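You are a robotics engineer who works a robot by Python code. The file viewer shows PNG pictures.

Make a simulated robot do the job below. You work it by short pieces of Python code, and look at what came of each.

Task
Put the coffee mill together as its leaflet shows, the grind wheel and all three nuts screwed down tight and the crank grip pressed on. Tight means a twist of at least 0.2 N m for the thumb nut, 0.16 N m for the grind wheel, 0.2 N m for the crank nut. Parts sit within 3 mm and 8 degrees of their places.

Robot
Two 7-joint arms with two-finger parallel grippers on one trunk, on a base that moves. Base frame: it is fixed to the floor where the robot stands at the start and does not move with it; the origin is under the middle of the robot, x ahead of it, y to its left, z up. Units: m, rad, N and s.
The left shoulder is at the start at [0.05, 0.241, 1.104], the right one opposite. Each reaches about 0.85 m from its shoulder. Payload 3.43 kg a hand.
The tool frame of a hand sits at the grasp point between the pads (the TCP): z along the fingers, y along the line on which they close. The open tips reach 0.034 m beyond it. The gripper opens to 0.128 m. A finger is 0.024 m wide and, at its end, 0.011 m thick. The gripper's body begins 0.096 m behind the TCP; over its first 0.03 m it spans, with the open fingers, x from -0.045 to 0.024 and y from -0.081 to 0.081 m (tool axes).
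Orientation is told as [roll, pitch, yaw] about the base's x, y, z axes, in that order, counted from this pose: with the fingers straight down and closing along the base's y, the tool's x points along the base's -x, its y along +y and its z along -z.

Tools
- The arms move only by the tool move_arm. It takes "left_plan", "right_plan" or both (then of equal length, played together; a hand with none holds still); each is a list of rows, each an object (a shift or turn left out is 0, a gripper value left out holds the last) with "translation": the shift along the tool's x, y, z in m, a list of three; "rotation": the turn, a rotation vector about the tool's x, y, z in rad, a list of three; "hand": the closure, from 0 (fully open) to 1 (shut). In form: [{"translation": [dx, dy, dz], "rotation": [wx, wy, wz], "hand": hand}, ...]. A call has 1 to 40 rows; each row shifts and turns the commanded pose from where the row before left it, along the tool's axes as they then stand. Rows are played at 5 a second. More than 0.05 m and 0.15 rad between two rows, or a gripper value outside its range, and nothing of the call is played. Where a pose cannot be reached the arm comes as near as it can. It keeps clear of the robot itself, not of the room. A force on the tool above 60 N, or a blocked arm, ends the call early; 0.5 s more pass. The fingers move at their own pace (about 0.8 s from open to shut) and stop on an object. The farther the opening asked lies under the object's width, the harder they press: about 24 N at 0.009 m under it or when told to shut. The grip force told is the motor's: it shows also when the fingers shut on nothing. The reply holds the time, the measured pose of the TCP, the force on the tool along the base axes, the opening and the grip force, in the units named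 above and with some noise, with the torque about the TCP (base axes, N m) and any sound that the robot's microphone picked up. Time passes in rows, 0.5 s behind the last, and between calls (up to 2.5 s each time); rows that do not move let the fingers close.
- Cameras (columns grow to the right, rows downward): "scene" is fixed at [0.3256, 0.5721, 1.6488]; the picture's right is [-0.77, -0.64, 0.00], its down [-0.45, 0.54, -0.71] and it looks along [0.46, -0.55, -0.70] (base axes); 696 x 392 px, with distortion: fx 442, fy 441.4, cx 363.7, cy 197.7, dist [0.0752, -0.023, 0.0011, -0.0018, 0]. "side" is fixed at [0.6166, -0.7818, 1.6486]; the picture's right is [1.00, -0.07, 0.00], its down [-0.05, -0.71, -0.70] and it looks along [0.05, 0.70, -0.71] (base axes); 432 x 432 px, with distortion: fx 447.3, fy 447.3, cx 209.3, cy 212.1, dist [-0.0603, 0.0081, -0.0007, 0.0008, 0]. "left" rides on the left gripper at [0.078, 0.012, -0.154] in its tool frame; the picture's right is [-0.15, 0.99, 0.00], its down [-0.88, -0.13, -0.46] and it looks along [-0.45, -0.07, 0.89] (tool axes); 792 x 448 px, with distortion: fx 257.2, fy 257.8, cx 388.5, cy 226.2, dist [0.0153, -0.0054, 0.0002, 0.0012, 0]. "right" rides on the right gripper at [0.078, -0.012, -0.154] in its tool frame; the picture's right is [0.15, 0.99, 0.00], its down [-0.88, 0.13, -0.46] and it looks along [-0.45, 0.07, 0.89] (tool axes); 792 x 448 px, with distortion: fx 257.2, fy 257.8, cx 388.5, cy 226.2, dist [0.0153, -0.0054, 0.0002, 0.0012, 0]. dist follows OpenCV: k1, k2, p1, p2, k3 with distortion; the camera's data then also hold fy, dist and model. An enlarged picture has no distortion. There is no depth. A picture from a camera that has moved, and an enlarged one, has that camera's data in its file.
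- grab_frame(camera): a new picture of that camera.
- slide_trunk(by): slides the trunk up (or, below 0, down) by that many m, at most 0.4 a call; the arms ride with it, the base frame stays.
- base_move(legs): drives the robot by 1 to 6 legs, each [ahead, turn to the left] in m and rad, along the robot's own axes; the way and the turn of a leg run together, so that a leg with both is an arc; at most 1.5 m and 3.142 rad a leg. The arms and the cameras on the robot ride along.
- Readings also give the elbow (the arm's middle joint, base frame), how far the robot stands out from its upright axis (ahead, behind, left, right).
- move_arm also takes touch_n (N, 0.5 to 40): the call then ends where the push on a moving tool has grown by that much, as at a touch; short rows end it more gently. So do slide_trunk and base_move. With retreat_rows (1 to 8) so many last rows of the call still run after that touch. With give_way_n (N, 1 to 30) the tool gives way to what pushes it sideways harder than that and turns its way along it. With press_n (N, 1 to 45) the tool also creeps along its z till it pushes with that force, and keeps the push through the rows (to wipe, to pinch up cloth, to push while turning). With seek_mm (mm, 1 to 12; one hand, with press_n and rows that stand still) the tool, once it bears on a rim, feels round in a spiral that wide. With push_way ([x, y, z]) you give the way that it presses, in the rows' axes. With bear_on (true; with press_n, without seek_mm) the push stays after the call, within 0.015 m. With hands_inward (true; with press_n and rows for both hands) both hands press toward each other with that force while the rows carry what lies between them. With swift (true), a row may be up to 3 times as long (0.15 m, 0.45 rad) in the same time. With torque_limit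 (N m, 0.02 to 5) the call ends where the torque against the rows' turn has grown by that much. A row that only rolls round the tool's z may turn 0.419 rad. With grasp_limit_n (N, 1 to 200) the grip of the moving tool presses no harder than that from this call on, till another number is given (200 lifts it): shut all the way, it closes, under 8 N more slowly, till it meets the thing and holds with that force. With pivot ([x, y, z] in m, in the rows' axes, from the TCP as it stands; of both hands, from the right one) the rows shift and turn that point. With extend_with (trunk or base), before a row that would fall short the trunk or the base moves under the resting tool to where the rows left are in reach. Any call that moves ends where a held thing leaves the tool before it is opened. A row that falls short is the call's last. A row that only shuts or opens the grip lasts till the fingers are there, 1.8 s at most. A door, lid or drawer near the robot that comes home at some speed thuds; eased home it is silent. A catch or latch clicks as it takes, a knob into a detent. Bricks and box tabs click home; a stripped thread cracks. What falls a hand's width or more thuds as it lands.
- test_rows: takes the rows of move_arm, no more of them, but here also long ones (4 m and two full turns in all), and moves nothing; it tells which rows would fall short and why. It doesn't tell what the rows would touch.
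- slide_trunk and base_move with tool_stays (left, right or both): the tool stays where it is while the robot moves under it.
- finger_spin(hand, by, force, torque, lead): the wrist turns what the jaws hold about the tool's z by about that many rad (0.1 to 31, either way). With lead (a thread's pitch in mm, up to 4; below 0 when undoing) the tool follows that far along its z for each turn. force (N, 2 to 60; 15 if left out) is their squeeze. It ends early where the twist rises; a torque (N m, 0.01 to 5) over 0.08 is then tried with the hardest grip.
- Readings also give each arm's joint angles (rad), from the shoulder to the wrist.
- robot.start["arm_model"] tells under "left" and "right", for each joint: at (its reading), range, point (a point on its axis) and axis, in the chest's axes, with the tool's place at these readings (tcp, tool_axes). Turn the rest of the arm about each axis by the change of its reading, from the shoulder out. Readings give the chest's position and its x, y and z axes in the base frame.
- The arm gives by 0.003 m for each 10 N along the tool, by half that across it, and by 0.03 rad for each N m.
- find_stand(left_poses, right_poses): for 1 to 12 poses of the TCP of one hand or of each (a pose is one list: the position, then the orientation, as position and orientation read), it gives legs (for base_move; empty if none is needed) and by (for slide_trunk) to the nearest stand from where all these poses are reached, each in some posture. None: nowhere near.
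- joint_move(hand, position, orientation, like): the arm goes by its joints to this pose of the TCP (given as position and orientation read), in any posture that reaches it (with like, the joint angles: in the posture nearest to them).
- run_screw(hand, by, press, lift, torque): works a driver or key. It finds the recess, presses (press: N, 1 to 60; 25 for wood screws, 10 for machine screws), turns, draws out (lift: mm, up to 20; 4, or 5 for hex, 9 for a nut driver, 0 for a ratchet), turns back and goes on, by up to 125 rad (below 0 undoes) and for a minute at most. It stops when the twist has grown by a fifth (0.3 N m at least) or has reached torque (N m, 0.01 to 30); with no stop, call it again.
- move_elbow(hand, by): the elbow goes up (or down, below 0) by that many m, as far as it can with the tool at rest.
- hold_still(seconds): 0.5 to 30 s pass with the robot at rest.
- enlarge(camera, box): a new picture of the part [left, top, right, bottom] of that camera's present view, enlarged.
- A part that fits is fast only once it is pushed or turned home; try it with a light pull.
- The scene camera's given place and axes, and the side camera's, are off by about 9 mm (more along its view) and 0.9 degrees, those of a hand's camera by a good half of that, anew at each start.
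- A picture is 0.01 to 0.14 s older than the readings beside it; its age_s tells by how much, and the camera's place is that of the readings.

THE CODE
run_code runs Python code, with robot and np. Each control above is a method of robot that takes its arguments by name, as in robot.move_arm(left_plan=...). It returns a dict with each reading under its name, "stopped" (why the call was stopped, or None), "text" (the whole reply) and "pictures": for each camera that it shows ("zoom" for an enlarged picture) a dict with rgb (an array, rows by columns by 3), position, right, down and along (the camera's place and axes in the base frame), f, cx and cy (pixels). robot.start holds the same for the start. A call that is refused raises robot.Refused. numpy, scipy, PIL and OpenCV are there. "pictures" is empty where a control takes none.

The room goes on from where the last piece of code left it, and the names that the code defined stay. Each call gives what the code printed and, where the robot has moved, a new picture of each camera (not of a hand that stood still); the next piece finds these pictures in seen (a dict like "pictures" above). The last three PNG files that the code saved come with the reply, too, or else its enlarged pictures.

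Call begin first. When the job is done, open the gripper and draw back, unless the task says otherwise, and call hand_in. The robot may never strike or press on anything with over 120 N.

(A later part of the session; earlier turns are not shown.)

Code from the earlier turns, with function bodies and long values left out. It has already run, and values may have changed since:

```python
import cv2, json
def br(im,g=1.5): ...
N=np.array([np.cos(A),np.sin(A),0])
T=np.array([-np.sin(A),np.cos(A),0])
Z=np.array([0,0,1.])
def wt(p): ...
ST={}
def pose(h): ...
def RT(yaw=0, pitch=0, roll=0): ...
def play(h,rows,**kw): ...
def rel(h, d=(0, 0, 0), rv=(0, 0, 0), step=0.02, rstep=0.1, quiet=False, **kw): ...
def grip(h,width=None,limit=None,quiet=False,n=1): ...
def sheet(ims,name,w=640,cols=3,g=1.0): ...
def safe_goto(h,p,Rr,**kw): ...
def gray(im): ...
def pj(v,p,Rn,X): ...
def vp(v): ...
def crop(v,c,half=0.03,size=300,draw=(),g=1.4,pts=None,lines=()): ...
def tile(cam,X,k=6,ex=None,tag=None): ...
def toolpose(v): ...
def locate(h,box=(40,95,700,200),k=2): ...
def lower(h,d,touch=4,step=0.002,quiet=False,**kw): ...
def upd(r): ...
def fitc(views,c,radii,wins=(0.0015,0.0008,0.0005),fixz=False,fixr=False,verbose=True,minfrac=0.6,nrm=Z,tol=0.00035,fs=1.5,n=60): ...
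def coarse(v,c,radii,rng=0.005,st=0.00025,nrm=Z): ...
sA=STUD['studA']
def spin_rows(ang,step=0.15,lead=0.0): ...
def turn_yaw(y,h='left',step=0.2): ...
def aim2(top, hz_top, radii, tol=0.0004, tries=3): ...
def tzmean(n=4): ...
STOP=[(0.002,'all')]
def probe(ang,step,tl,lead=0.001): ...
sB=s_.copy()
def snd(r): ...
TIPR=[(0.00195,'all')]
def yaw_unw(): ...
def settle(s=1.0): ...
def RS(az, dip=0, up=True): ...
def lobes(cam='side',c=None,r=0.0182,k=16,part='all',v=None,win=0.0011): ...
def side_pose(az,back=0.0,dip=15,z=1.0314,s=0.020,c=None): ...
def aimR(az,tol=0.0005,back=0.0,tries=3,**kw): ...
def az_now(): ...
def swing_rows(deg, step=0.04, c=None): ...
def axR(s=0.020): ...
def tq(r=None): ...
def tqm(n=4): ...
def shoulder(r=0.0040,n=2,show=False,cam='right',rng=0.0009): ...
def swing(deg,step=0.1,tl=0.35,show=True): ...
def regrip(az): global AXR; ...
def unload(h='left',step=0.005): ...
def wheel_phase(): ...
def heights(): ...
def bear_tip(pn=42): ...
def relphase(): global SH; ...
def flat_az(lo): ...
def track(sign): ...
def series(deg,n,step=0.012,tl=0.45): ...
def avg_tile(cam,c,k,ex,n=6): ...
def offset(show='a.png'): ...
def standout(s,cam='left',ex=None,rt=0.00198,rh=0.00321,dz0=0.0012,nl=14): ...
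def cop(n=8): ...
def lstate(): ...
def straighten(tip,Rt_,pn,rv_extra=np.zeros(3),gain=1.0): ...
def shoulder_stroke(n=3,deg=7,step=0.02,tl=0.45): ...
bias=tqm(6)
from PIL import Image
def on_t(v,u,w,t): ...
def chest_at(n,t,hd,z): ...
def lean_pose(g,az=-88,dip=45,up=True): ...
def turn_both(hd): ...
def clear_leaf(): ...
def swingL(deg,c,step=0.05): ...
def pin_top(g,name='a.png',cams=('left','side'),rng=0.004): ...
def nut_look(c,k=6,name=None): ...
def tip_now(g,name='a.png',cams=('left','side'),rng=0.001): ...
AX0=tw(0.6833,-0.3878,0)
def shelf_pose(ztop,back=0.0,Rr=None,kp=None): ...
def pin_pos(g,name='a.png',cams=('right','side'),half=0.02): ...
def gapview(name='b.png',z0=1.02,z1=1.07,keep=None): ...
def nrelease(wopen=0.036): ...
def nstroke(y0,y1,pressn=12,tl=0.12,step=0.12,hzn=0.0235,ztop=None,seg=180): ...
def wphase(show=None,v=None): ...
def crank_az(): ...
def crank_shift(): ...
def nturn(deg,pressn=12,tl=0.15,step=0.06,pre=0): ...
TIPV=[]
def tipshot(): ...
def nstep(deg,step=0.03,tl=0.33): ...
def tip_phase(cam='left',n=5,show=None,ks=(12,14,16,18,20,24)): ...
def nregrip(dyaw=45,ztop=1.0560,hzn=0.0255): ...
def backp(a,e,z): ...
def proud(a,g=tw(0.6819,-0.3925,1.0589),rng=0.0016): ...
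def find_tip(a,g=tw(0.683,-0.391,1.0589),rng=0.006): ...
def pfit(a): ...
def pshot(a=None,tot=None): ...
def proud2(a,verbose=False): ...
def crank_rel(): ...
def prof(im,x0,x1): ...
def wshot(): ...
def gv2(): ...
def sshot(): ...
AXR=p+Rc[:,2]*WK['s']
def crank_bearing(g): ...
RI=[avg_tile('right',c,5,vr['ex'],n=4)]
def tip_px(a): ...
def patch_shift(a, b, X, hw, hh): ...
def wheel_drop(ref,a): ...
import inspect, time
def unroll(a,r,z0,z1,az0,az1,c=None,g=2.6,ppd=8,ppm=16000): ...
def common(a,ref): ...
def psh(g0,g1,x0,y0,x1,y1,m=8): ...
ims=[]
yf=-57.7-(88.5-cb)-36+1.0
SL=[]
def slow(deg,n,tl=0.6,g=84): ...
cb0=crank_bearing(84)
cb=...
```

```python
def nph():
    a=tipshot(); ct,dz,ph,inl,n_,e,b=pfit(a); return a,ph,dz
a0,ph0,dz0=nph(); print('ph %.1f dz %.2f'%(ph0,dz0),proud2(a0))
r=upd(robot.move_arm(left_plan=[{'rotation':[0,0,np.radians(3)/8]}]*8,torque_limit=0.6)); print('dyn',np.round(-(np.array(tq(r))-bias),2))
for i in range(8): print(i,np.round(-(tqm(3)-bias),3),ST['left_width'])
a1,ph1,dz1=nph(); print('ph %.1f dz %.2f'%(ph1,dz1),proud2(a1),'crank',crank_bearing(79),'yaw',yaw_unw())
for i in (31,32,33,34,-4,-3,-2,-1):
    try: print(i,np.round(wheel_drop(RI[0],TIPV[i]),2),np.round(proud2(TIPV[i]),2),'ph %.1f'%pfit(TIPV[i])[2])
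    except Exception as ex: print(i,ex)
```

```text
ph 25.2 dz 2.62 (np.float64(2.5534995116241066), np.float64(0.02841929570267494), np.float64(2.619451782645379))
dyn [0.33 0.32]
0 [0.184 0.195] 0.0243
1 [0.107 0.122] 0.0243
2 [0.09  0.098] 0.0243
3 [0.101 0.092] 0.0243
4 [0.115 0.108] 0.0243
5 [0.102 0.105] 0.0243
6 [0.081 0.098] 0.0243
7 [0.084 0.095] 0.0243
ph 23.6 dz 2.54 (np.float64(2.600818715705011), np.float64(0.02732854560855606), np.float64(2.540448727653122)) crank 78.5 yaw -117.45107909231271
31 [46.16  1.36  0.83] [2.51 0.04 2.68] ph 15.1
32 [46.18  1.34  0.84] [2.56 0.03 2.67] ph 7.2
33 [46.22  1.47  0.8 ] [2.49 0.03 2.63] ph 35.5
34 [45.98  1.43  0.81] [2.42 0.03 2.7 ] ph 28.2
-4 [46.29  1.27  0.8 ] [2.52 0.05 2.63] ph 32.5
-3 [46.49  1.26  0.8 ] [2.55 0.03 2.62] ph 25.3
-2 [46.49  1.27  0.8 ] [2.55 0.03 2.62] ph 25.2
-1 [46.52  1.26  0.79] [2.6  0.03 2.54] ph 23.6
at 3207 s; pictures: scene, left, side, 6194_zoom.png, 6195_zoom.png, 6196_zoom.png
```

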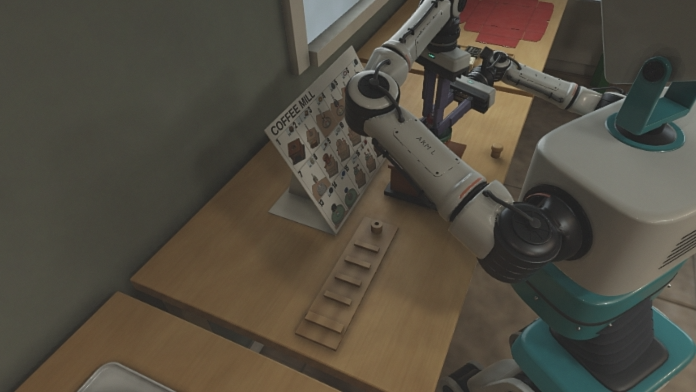

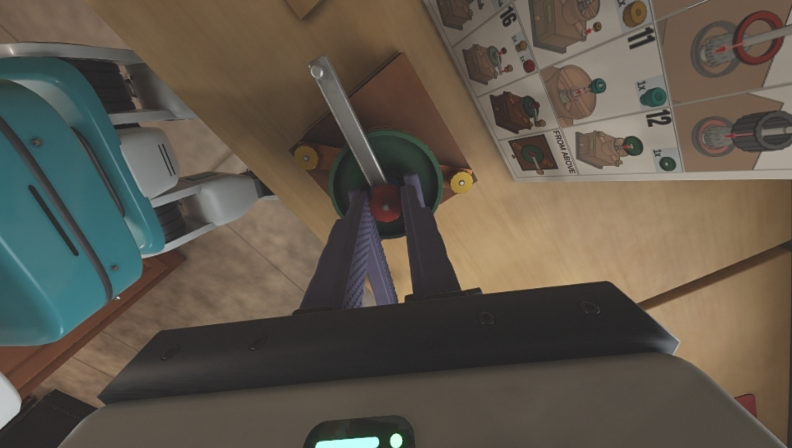

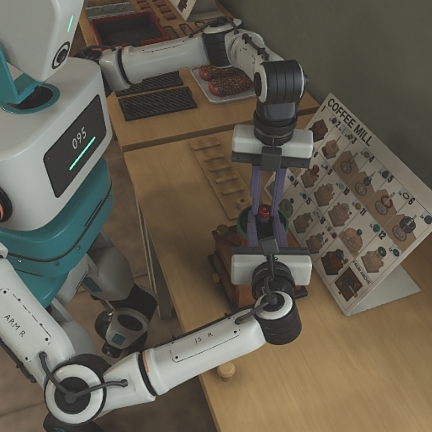

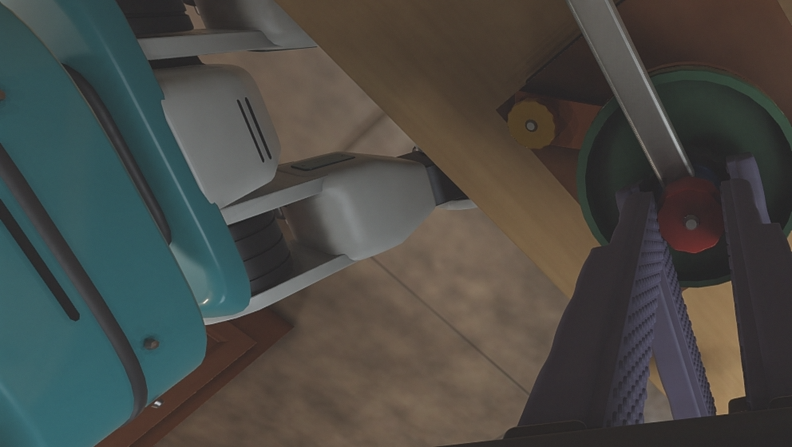

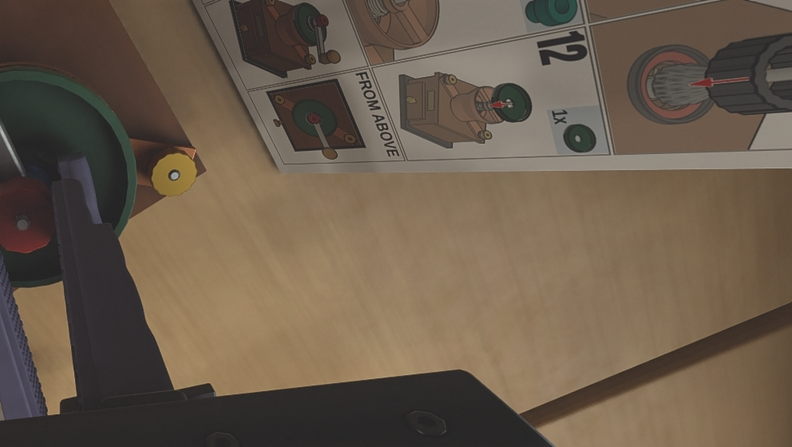

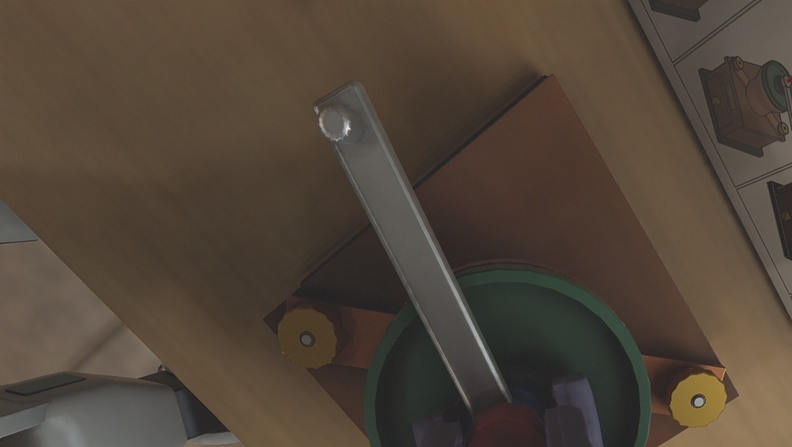

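```python
r=upd(robot.move_arm(left_plan=[{'rotation':[0,0,-np.radians(6)/20]}]*20,torque_limit=0.6)); print('dyn',np.round(-(np.array(tq(r))-bias),2),r['stopped'])
for i in range(6): print(i,np.round(-(tqm(3)-bias),3),ST['left_width'])
a1,ph1,dz1=nph(); print('ph %.1f'%ph1,'crank',crank_bearing(80),'yaw',yaw_unw())
r=upd(robot.move_arm(left_plan=[{'rotation':[0,0,np.radians(8)/30]}]*30,torque_limit=0.6)); print('dyn',np.round(-(np.array(tq(r))-bias),2),r['stopped'])
for i in range(6): print(i,np.round(-(tqm(3)-bias),3),ST['left_width'])
a1,ph1,dz1=nph(); print('ph %.1f'%ph1,'crank',crank_bearing(78),'yaw',yaw_unw())
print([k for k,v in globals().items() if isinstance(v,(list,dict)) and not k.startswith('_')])
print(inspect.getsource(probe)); print(STOP,wt(sA),wt(sB),TIPR)
Image.fromarray(br(a1['rgb'],1.0)).save('a.png')
```

```text
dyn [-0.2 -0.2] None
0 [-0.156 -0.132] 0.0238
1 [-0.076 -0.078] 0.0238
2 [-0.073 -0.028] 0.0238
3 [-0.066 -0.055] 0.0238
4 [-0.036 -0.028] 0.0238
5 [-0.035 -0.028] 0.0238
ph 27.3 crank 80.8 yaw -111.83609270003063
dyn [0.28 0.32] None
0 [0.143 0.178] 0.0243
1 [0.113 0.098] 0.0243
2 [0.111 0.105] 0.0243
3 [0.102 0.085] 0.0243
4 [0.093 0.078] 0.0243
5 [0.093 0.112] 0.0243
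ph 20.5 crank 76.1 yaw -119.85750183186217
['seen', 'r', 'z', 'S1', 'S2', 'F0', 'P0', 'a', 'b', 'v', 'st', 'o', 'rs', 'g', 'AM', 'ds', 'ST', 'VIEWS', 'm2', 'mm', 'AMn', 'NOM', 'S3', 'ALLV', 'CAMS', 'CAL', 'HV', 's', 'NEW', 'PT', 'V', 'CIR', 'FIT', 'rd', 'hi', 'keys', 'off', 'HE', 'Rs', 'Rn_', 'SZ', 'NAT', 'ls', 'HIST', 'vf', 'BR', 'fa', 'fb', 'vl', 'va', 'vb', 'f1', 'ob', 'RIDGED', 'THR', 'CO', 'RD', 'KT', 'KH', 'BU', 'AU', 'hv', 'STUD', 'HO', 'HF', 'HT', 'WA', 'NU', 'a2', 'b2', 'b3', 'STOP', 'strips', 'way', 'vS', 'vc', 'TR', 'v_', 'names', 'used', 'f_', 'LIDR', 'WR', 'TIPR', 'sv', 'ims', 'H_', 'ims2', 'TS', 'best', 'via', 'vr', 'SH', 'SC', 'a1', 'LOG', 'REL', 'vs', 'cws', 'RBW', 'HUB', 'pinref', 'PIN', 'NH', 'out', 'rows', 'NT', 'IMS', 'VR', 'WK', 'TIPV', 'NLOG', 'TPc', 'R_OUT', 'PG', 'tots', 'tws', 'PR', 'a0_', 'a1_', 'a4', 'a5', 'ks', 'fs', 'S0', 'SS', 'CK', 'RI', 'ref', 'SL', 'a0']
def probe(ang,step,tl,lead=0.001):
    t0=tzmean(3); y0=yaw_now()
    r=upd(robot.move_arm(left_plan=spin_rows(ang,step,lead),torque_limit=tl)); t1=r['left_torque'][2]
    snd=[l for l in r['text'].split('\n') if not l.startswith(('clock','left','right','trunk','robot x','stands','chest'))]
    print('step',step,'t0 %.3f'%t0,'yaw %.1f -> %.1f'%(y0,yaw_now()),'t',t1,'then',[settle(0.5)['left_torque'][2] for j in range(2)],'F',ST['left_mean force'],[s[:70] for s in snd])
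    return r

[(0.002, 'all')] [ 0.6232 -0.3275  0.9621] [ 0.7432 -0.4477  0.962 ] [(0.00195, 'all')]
at 3239 s; pictures: scene, side, a.png
```

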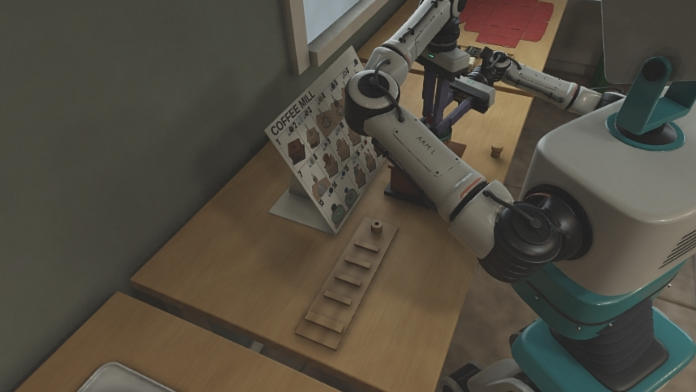

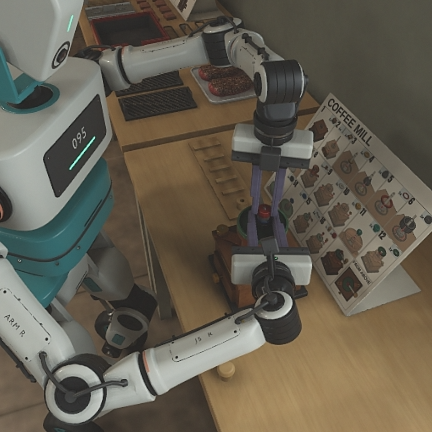

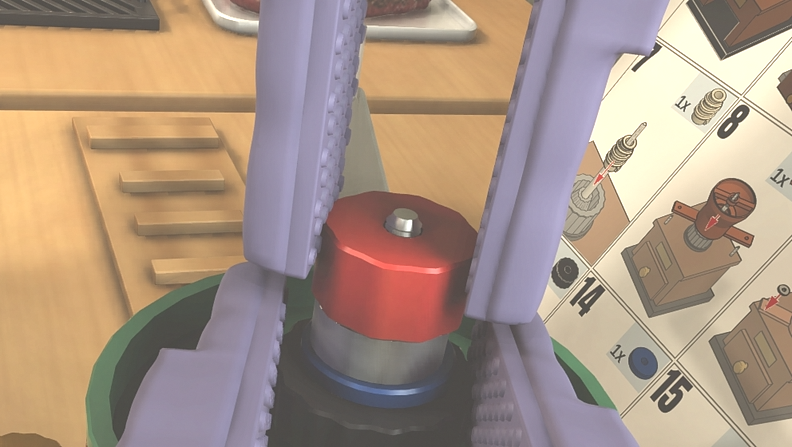

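```python
for k in ['LOG','REL','tots','tws','PR','CK','SS','HIST','NU','WR','TS','SH','SC','S0','PG','ks','fs']:
    v=globals()[k]; s=str(v if not isinstance(v,list) else [np.round(x,3).tolist() if not isinstance(x,(dict,str)) and np.asarray(x,dtype=object).dtype==object and all(isinstance(y,(int,float,np.floating)) for y in np.ravel(np.asarray(x,dtype=object))) else type(x).__name__ for x in v]) if not isinstance(v,dict) else str(list(v))
    print(k,len(v),s[:1100])
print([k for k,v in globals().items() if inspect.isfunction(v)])
```

```text
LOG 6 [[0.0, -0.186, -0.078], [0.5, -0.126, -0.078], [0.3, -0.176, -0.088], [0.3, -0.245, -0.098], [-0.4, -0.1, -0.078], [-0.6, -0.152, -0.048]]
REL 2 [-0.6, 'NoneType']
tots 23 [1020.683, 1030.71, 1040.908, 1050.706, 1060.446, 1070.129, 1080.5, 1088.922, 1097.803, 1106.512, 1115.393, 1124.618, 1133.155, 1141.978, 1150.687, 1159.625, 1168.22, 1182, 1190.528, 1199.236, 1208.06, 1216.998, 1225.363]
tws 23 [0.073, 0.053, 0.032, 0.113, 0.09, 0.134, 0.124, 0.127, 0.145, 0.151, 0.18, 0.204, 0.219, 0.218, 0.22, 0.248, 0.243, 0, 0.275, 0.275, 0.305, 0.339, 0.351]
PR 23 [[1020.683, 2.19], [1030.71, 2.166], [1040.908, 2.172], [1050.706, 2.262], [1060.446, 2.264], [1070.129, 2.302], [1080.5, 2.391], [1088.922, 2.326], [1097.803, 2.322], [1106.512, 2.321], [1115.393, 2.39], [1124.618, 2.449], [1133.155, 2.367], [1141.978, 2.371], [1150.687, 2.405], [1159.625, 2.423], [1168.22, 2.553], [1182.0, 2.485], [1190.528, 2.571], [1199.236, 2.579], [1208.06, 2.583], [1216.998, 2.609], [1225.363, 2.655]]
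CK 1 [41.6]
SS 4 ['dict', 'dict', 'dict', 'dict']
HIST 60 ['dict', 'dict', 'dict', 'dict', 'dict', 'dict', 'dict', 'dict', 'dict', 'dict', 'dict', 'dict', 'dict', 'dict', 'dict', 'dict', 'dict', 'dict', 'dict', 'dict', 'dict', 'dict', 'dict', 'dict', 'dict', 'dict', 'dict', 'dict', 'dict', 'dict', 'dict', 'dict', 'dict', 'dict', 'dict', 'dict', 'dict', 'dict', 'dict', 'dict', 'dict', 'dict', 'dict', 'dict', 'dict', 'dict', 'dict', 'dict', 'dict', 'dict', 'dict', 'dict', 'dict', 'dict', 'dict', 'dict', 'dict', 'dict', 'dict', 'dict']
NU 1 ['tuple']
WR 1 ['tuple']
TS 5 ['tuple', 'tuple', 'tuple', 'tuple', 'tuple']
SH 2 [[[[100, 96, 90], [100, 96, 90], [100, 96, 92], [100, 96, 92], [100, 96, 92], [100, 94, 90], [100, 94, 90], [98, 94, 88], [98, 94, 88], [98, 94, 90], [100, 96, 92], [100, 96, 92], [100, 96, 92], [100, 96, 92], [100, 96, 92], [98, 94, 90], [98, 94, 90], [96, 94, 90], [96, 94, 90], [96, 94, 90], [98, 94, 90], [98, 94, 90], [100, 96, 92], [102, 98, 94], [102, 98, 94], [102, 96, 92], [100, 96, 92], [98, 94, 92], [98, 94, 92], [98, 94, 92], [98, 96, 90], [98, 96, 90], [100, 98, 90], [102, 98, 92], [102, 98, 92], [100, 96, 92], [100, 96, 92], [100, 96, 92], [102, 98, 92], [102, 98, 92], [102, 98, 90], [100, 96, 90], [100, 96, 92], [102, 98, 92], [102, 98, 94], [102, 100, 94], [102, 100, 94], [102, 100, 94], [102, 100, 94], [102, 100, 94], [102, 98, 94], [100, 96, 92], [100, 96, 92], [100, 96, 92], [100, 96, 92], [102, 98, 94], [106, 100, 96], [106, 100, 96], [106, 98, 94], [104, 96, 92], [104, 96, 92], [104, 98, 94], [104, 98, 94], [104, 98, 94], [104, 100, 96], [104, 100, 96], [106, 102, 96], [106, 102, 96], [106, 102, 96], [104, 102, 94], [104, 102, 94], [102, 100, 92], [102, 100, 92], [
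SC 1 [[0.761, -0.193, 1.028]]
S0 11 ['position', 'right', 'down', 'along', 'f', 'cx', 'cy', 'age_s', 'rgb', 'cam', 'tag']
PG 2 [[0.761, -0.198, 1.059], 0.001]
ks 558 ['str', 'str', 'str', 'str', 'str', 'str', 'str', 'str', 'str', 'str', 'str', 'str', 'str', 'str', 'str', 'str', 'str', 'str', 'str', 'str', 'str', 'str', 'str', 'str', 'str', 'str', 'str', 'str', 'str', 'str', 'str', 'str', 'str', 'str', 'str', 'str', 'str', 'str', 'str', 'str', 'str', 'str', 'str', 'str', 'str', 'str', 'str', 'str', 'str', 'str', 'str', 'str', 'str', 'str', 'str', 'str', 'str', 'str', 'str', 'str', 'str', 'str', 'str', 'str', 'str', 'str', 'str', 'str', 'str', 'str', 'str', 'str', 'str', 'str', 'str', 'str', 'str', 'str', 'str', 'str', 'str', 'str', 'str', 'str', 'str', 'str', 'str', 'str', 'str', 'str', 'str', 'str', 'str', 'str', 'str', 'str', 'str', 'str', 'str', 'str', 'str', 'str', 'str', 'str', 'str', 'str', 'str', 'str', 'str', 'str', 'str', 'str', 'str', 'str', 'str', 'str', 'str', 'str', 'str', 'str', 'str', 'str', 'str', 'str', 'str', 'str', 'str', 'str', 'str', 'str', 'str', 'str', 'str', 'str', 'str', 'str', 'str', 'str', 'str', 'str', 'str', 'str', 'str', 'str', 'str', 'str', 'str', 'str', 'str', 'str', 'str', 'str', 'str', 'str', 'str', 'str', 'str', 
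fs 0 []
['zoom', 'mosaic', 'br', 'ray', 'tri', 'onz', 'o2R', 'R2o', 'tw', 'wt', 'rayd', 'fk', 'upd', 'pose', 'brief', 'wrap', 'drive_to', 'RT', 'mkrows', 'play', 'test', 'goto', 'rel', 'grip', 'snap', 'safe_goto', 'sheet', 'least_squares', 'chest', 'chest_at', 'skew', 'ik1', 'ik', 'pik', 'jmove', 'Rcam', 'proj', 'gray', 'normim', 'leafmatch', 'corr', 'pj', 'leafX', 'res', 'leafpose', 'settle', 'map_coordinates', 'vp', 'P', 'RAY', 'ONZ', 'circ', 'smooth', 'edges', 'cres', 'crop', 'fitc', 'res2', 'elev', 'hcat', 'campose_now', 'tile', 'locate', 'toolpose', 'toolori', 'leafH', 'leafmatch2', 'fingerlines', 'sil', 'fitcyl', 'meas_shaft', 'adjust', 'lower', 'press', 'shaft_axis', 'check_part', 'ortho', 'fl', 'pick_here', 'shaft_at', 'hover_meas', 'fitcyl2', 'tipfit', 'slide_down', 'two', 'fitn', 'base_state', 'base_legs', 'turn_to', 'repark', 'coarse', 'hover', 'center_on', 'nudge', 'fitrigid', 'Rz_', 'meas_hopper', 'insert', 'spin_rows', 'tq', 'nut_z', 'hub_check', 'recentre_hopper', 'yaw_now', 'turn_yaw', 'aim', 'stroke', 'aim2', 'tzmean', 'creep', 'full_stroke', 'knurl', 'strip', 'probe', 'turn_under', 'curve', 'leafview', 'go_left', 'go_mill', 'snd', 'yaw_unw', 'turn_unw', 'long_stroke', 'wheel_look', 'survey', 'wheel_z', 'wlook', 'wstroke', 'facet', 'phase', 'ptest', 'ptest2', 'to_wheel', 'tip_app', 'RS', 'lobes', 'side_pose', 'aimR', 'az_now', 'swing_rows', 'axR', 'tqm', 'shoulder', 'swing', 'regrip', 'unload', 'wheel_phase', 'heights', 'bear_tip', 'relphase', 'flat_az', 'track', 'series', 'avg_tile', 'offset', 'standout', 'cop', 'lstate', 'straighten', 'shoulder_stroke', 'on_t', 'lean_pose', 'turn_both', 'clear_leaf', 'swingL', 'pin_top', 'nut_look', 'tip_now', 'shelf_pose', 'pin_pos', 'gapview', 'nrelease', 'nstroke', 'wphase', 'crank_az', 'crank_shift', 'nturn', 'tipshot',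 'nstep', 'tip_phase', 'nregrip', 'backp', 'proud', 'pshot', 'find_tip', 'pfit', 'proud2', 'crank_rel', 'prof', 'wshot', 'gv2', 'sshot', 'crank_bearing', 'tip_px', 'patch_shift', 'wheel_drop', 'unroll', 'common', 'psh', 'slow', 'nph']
at 3239 s; pictures: none, as the robot has not moved
```

```python
play('left',spin_rows(np.radians(-0.7),0.01)); grip('left',0.036,n=2,quiet=True)
rel('left',(0,0,0.035),step=0.01,quiet=True)
safe_goto('left',np.r_[sA[:2],1.115],RT(-45),quiet=True)
grip('left',0.033,n=1,quiet=True)
r=safe_goto('left',np.r_[sA[:2],1.02],RT(-45),step=0.012,touch_n=4); settle(0.6)
vl=locate('left'); print(vl['n']); a=tile('left',sA,4,vl.get('ex')); 
c0=coarse(a,sA,STOP,0.003); cc,_,g=fitc([a],c0,STOP,wins=(0.0006,0.0004),fixz=True,fixr=True,minfrac=0.4)
tp_,Rt_=toolpose(a); print('in tool',np.round(Rt_.T@(cc-tp_)*1000,1))
sheet([crop(a,sA,0.04,600,draw=[(cc,0.002)])],'a.png',w=600)
```

```text
left ntz [ 0.622  -0.3274  1.0201] ori [ -0.1  -0.2 -44.9] F [-0.5, -0.4, 0.8] w 0.0334 g 0.1 q [ 1.92  0.41 -1.68  1.81  1.88 -1.52  1.2 ]
  >> left joints allow a turn about the tool's z of: [4.189, -2.443]
57
[ 0.6237 -0.3273  0.9621] r [2.] good 1 / 1 [1.]
in tool [ 0.   1.1 57.8]
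at 3251 s; pictures: scene, left, side, a.png
```

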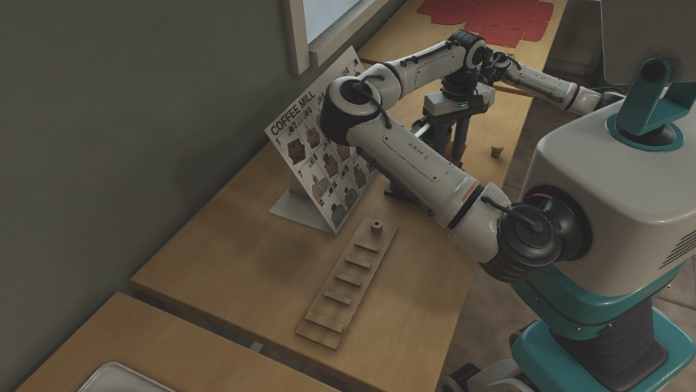

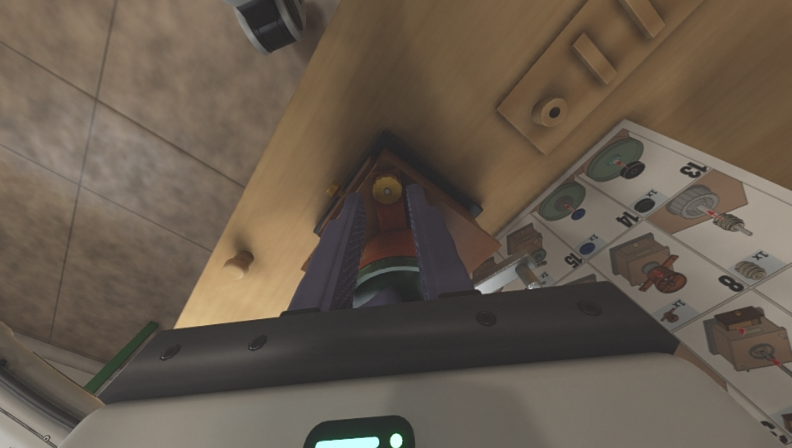

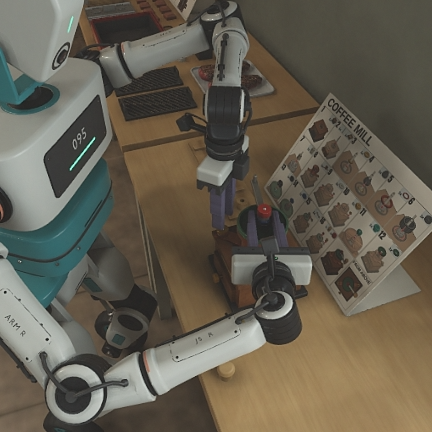

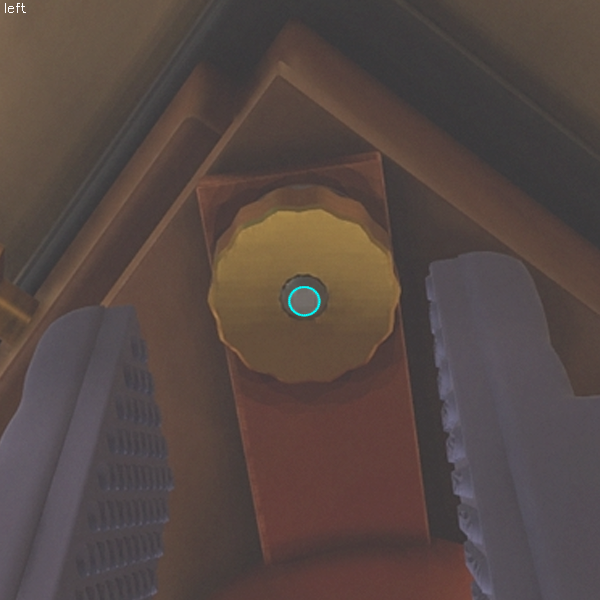

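```python
rel('left',(0.0008,0.0008,0),quiet=True)
r=lower('left',pose('left')[0][2]-0.9842,touch=3,step=0.004,quiet=True); assert not r['stopped']
turn_yaw(-25); settle(0.5); print(aim2(sA,0.022,STOP))
TB=[tzmean(4)]; print('bias',TB)
grip('left',None,limit=60,n=2,quiet=True); print('w',ST['left_width'],ST['left_mean force'])
TL=[]; TT=[0.0]
def tstep(deg,n,tl=0.6,wait=0,lead=0.001):
    y0=yaw_unw(); r=upd(robot.move_arm(left_plan=[{'rotation':[0,0,np.radians(deg)/n],'translation':[0,0,lead*deg/360/n]}]*n,torque_limit=tl)); t=r['left_torque'][2]-TB[0]; TT[0]+=y0-yaw_unw(); ts=None
    if wait: settle(wait); ts=tzmean(4)-TB[0]
    TL.append((TT[0],deg/n*5,t,ts,ST['left_width']))
    print('tot %.1f yaw %.1f v %.1f dyn %.2f'%(TT[0],yaw_unw(),deg/n*5,t),'rest %.3f'%ts if wait else '','w',ST['left_width'],ST['left_contact_force'],[s[:70] for s in snd(r) if 'joints allow' not in s]); return t,ts,r
for i in range(5):
    t,ts,r=tstep(6,15,0.45,wait=3 if i%2==0 else 0)
    if r['stopped'] or t>0.42: break
```

```text
went down 35.2 of 35.8 mm
[-0.85  0.36  0.37]
bias [-0.0075]
w 0.0242 [-0.01, -0.17, 0.11]
tot 5.7 yaw -30.9 v 2.0 dyn -0.04 rest -0.030 w 0.0237 [-0.5, 0.3, -0.1] []
tot 11.5 yaw -36.6 v 2.0 dyn 0.21  w 0.0236 [1.1, -0.7, -0.3] []
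tot 17.3 yaw -43.0 v 2.0 dyn 0.34 rest 0.112 w 0.0236 [-0.2, 0.3, 0.5] []
tot 22.9 yaw -48.5 v 2.0 dyn 0.31  w 0.0237 [0.1, 0.0, 0.6] []
tot 28.9 yaw -54.9 v 2.0 dyn 0.35 rest 0.107 w 0.0237 [-0.2, -0.3, 0.7] []
at 3296 s; pictures: scene, left, side, 6275_zoom.png, 6278_zoom.png, 6281_zoom.png
```

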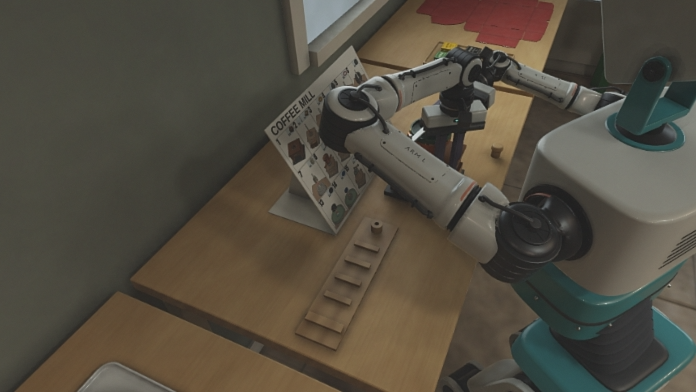

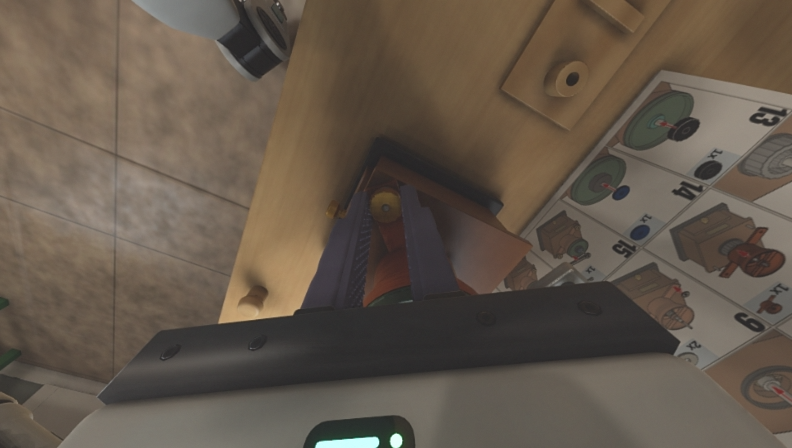

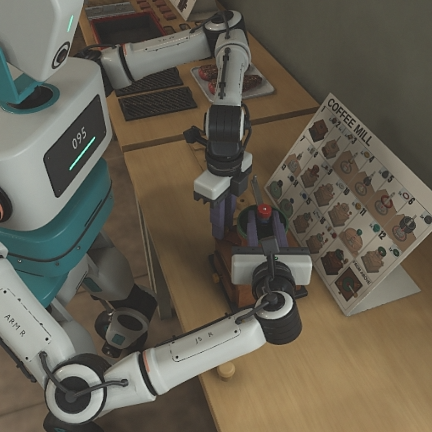

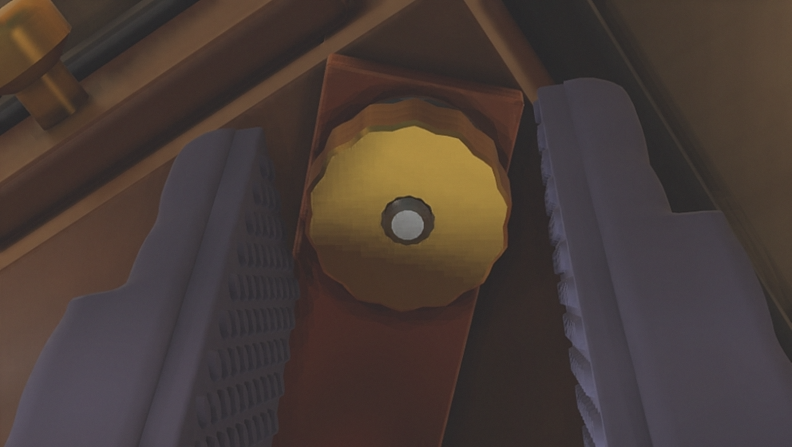

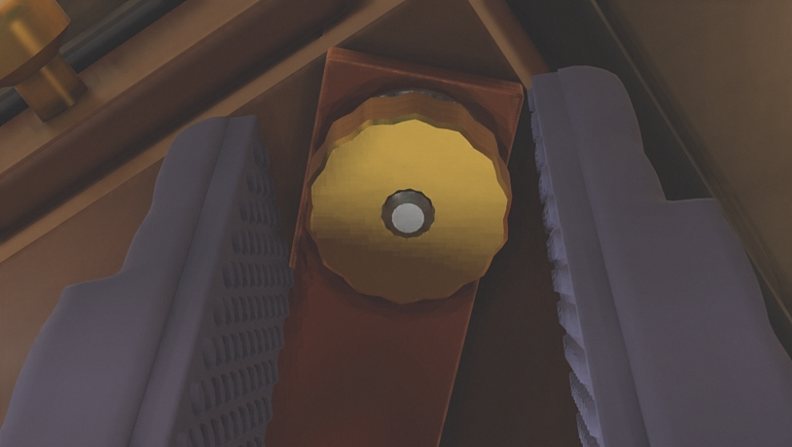

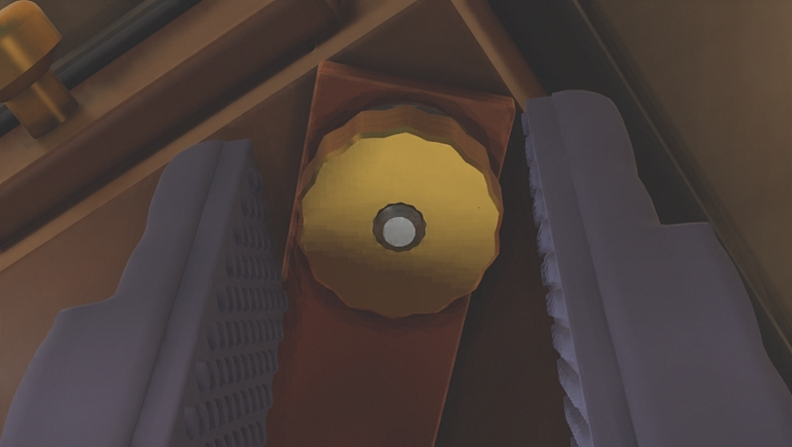

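```python
play('left',spin_rows(np.radians(-0.7),0.01)); grip('left',0.033,n=2,quiet=True); yA=yaw_unw(); print('flat yaw at sA about',yA+2)
turn_yaw(-45)
r=rel('left',(0,0,1.115-pose('left')[0][2]),step=0.012,quiet=True)
azc=76.0; er=np.cos(np.radians(azc))*N+np.sin(np.radians(azc))*T; et=np.cross(Z,er)
Pp=AX0*[1,1,0]+0.072*er+0.024*et
safe_goto('left',Pp+Z*1.115,RT(azc-180),hand=1.0,quiet=True); settle(0.6)
print('crank',crank_bearing(76))
vl=locate('left'); tp_,Rt_=toolpose(vl); print(wt(tp_-Pp),vl['n'])
r=lower('left',pose('left')[0][2]-1.064,touch=3,step=0.004,quiet=True); print(r['stopped']); settle(0.5)
vl=locate('left'); a=tile('left',Pp+Z*1.035,3,vl['ex']); Image.fromarray(br(a['rgb'],1.5)).save('a.png')
a1,ph1,dz1=nph(); print('ph',ph1); Image.fromarray(br(a1['rgb'],1.0)).save('b.png')
```

```text
flat yaw at sA about -52.71220052548756
crank 88.4
[ 0.0006 -0.0003  1.1147] 122
   went down 50.2 of 50.9 mm
None
ph 0.0
at 3309 s; pictures: scene, left, side, a.png, b.png
```

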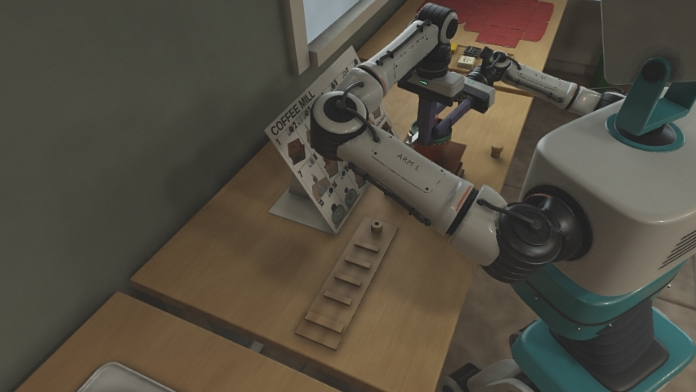

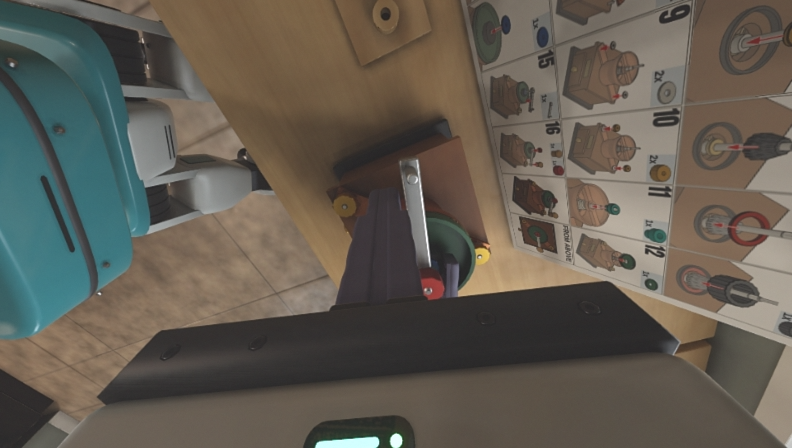

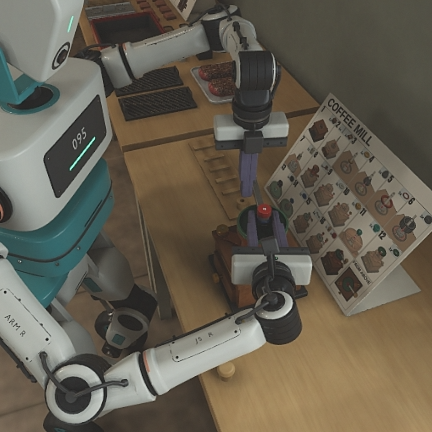

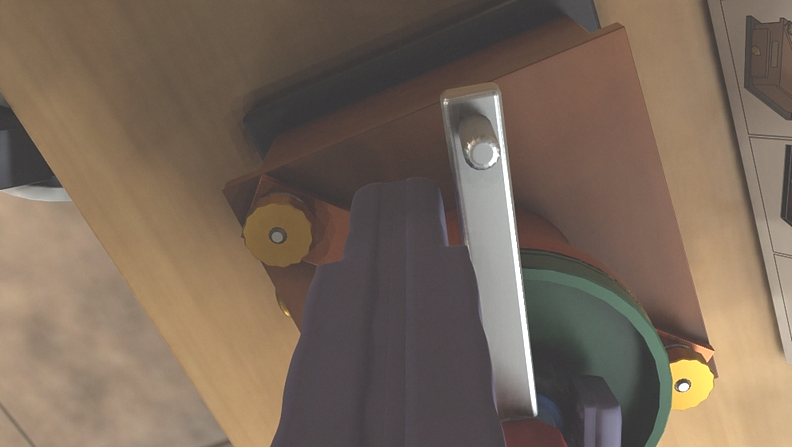

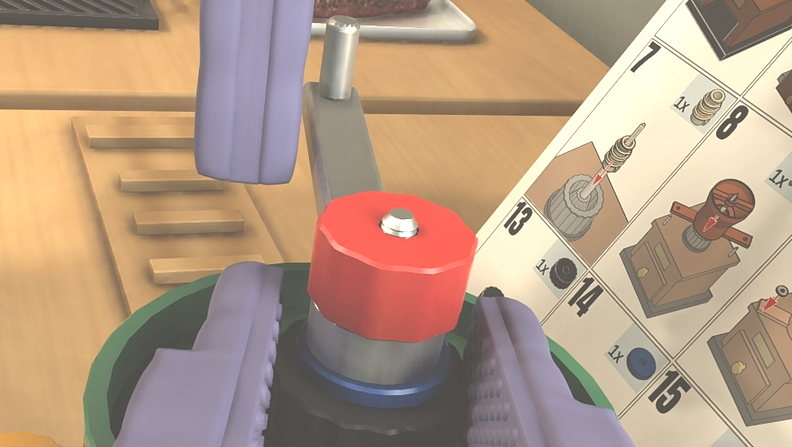

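```python
S_=[a1]
for d in (9,7):
    r=upd(robot.move_arm(left_plan=swingL(d,AX0,0.02),touch_n=10)); 
    p,Rc=pose('left'); F=np.array(r['left_contact_force']); print('L torque about axis %.2f'%(r['left_torque'][2]+np.cross(p-AXR,F)[2]),'R %.2f'%tq(r)[0],'F',F,r['stopped'],'w',r['right_width'])
    settle(1.5); print('  later R',np.round(tqm(3)[0],3)); S_.append(tipshot())
ims=[]
for a in S_:
    im=common(a,S_[0]); c=im[0:420,230:560]; c=cv2.resize(c,None,fx=1.8,fy=1.8,interpolation=cv2.INTER_CUBIC); ims.append(c)
Image.fromarray(np.hstack(ims)).save('a.png')
for a in S_:
    b=dict(a); b.pop('_sm',None)
    try: print(pfit(b)[1:5])
    except Exception as ex: print(ex)
```

```text
L torque about axis 0.58 R -0.54 F [-6.7 -0.3  1.3] None w 0.0345
  later R -0.319
L torque about axis 0.75 R -0.64 F [-8.6  0.6  0.5] None w 0.0348
  later R -0.391
(np.float64(2.4), np.float64(0.0), np.float64(nan), 0)
(np.float64(2.608341394067648), np.float64(18.43233148915938), np.float64(0.5922330097087378), 103)
(np.float64(2.652726011048505), np.float64(14.724924042040865), np.float64(0.5306122448979592), 98)
at 3319 s; pictures: scene, left, side, a.png
```

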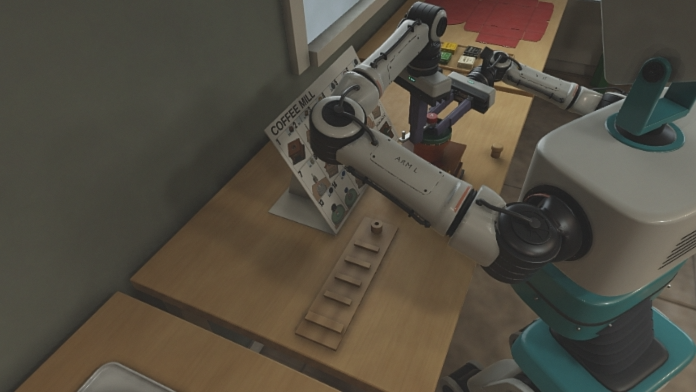

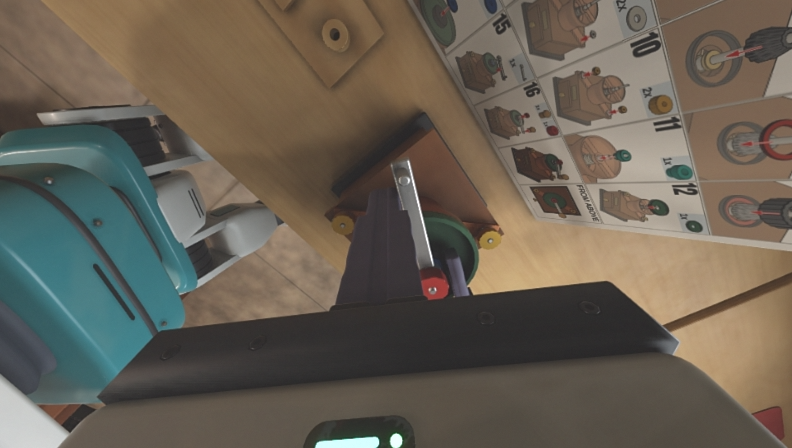

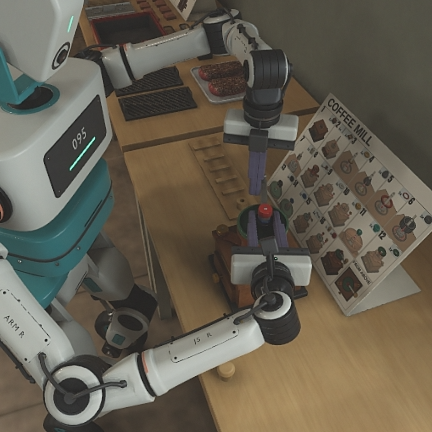

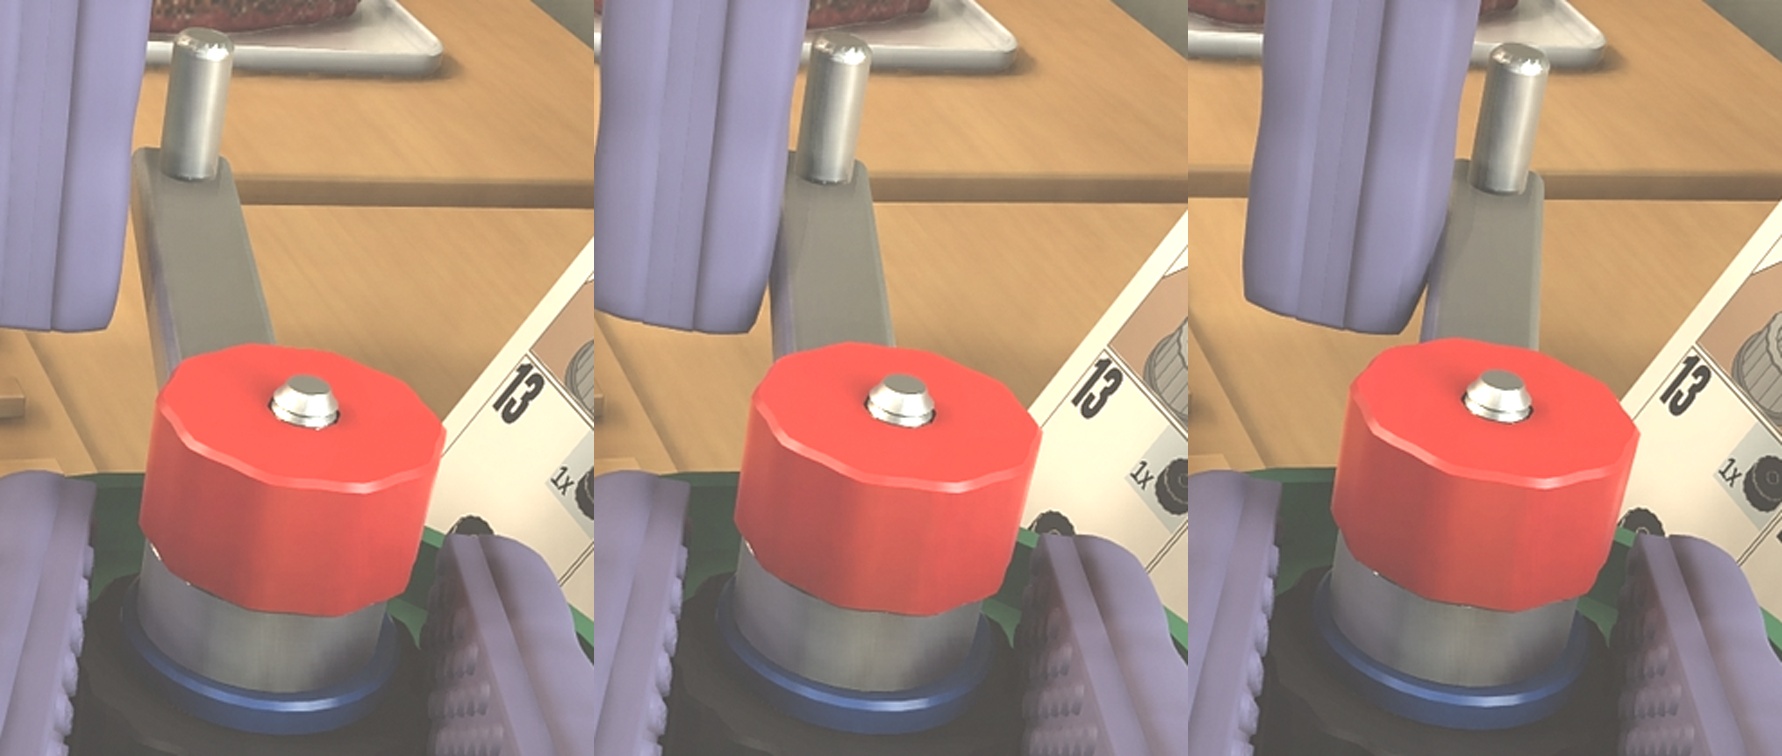

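```python
for i in range(8):
    t=tqm(3); p,Rc=pose('left'); F=np.array(ST['left_mean force']); print(i,'R %.3f'%t[0],'L %.3f'%(ST['left_torque'][2]+np.cross(p-AXR,F)[2]),F)
S_.append(tipshot())
upd(robot.move_arm(left_plan=swingL(-5,AX0,0.02))); print(np.round(tqm(3),3)); S_.append(tipshot())
def pinaz(a,ref):
    # bearing of the pin's top in the right hand camera's frame, through the reference's pose
    im=common(a,ref); g=gray(im).astype(np.float32); t_=gray(ref['rgb']).astype(np.float32)[10:105,320:366]
    r_=cv2.matchTemplate(g[0:140,290:460],t_,cv2.TM_CCOEFF_NORMED); _,mx,_,l=cv2.minMaxLoc(r_); return l[0]+290-320,l[1]-10,round(mx,2)
ref=S_[0]; X=lambda az:AX0*[1,1,0]+0.095*(np.cos(np.radians(az))*N+np.sin(np.radians(az))*T)+Z*1.05
ppd=np.linalg.norm(np.diff(pj(ref,*vp(ref),np.array([X(72),X(71)])),axis=0)); print('px/deg',ppd)
gr=[cv2.GaussianBlur(gray(common(a,ref)).astype(np.float32),(0,0),0.8) for a in S_]
for j,a in enumerate(S_):
    q=pinaz(a,ref); b=dict(a); b.pop('_sm',None)
    print(j,'crank %.1f'%(q[0]/ppd),q,'nut ph %.1f'%pfit(b)[2],'rim',psh(gr[0],gr[j],324,413,429,435),'nut front',psh(gr[0],gr[j],340,250,455,290,12))
```

```text
0 R -0.278 L 0.310 [-3.33  0.31 -0.05]
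1 R -0.222 L 0.196 [-2.63  0.66  0.12]
2 R -0.200 L 0.204 [-2.48  0.51 -0.33]
3 R -0.167 L 0.100 [-1.27  0.96 -0.65]
4 R -0.109 L 0.144 [-1.6   1.11 -0.16]
5 R -0.070 L 0.049 [-0.72  0.88 -0.45]
6 R -0.036 L 0.068 [-0.74  1.32 -0.21]
7 R -0.070 L 0.079 [-0.44  0.74 -0.75]
[ 0.024 -0.003]
px/deg 6.933344179752933
0 crank 0.0 (0, 0, 1.0) nut ph 0.0 rim (0.0, 0.0, 1.0) nut front (0.0, 0.0, 1.0)
1 crank 3.5 (24, 1, 0.92) nut ph 18.4 rim (-0.5, -0.67, 0.99) nut front (1.17, -0.5, 0.99)
2 crank 10.4 (72, -7, 0.64) nut ph 14.7 rim (-1.83, -3.83, 0.91) nut front (2.83, -3.33, 0.96)
3 crank 12.5 (87, 19, 0.61) nut ph 15.5 rim (-2.0, -3.83, 0.89) nut front (2.17, -3.67, 0.95)
4 crank 11.1 (77, -1, 0.68) nut ph 17.7 rim (0.33, -6.0, 0.97) nut front (0.33, -6.33, 0.98)
at 3334 s; pictures: scene, left, side, 6397_zoom.png, 6398_zoom.png, 6399_zoom.png
```

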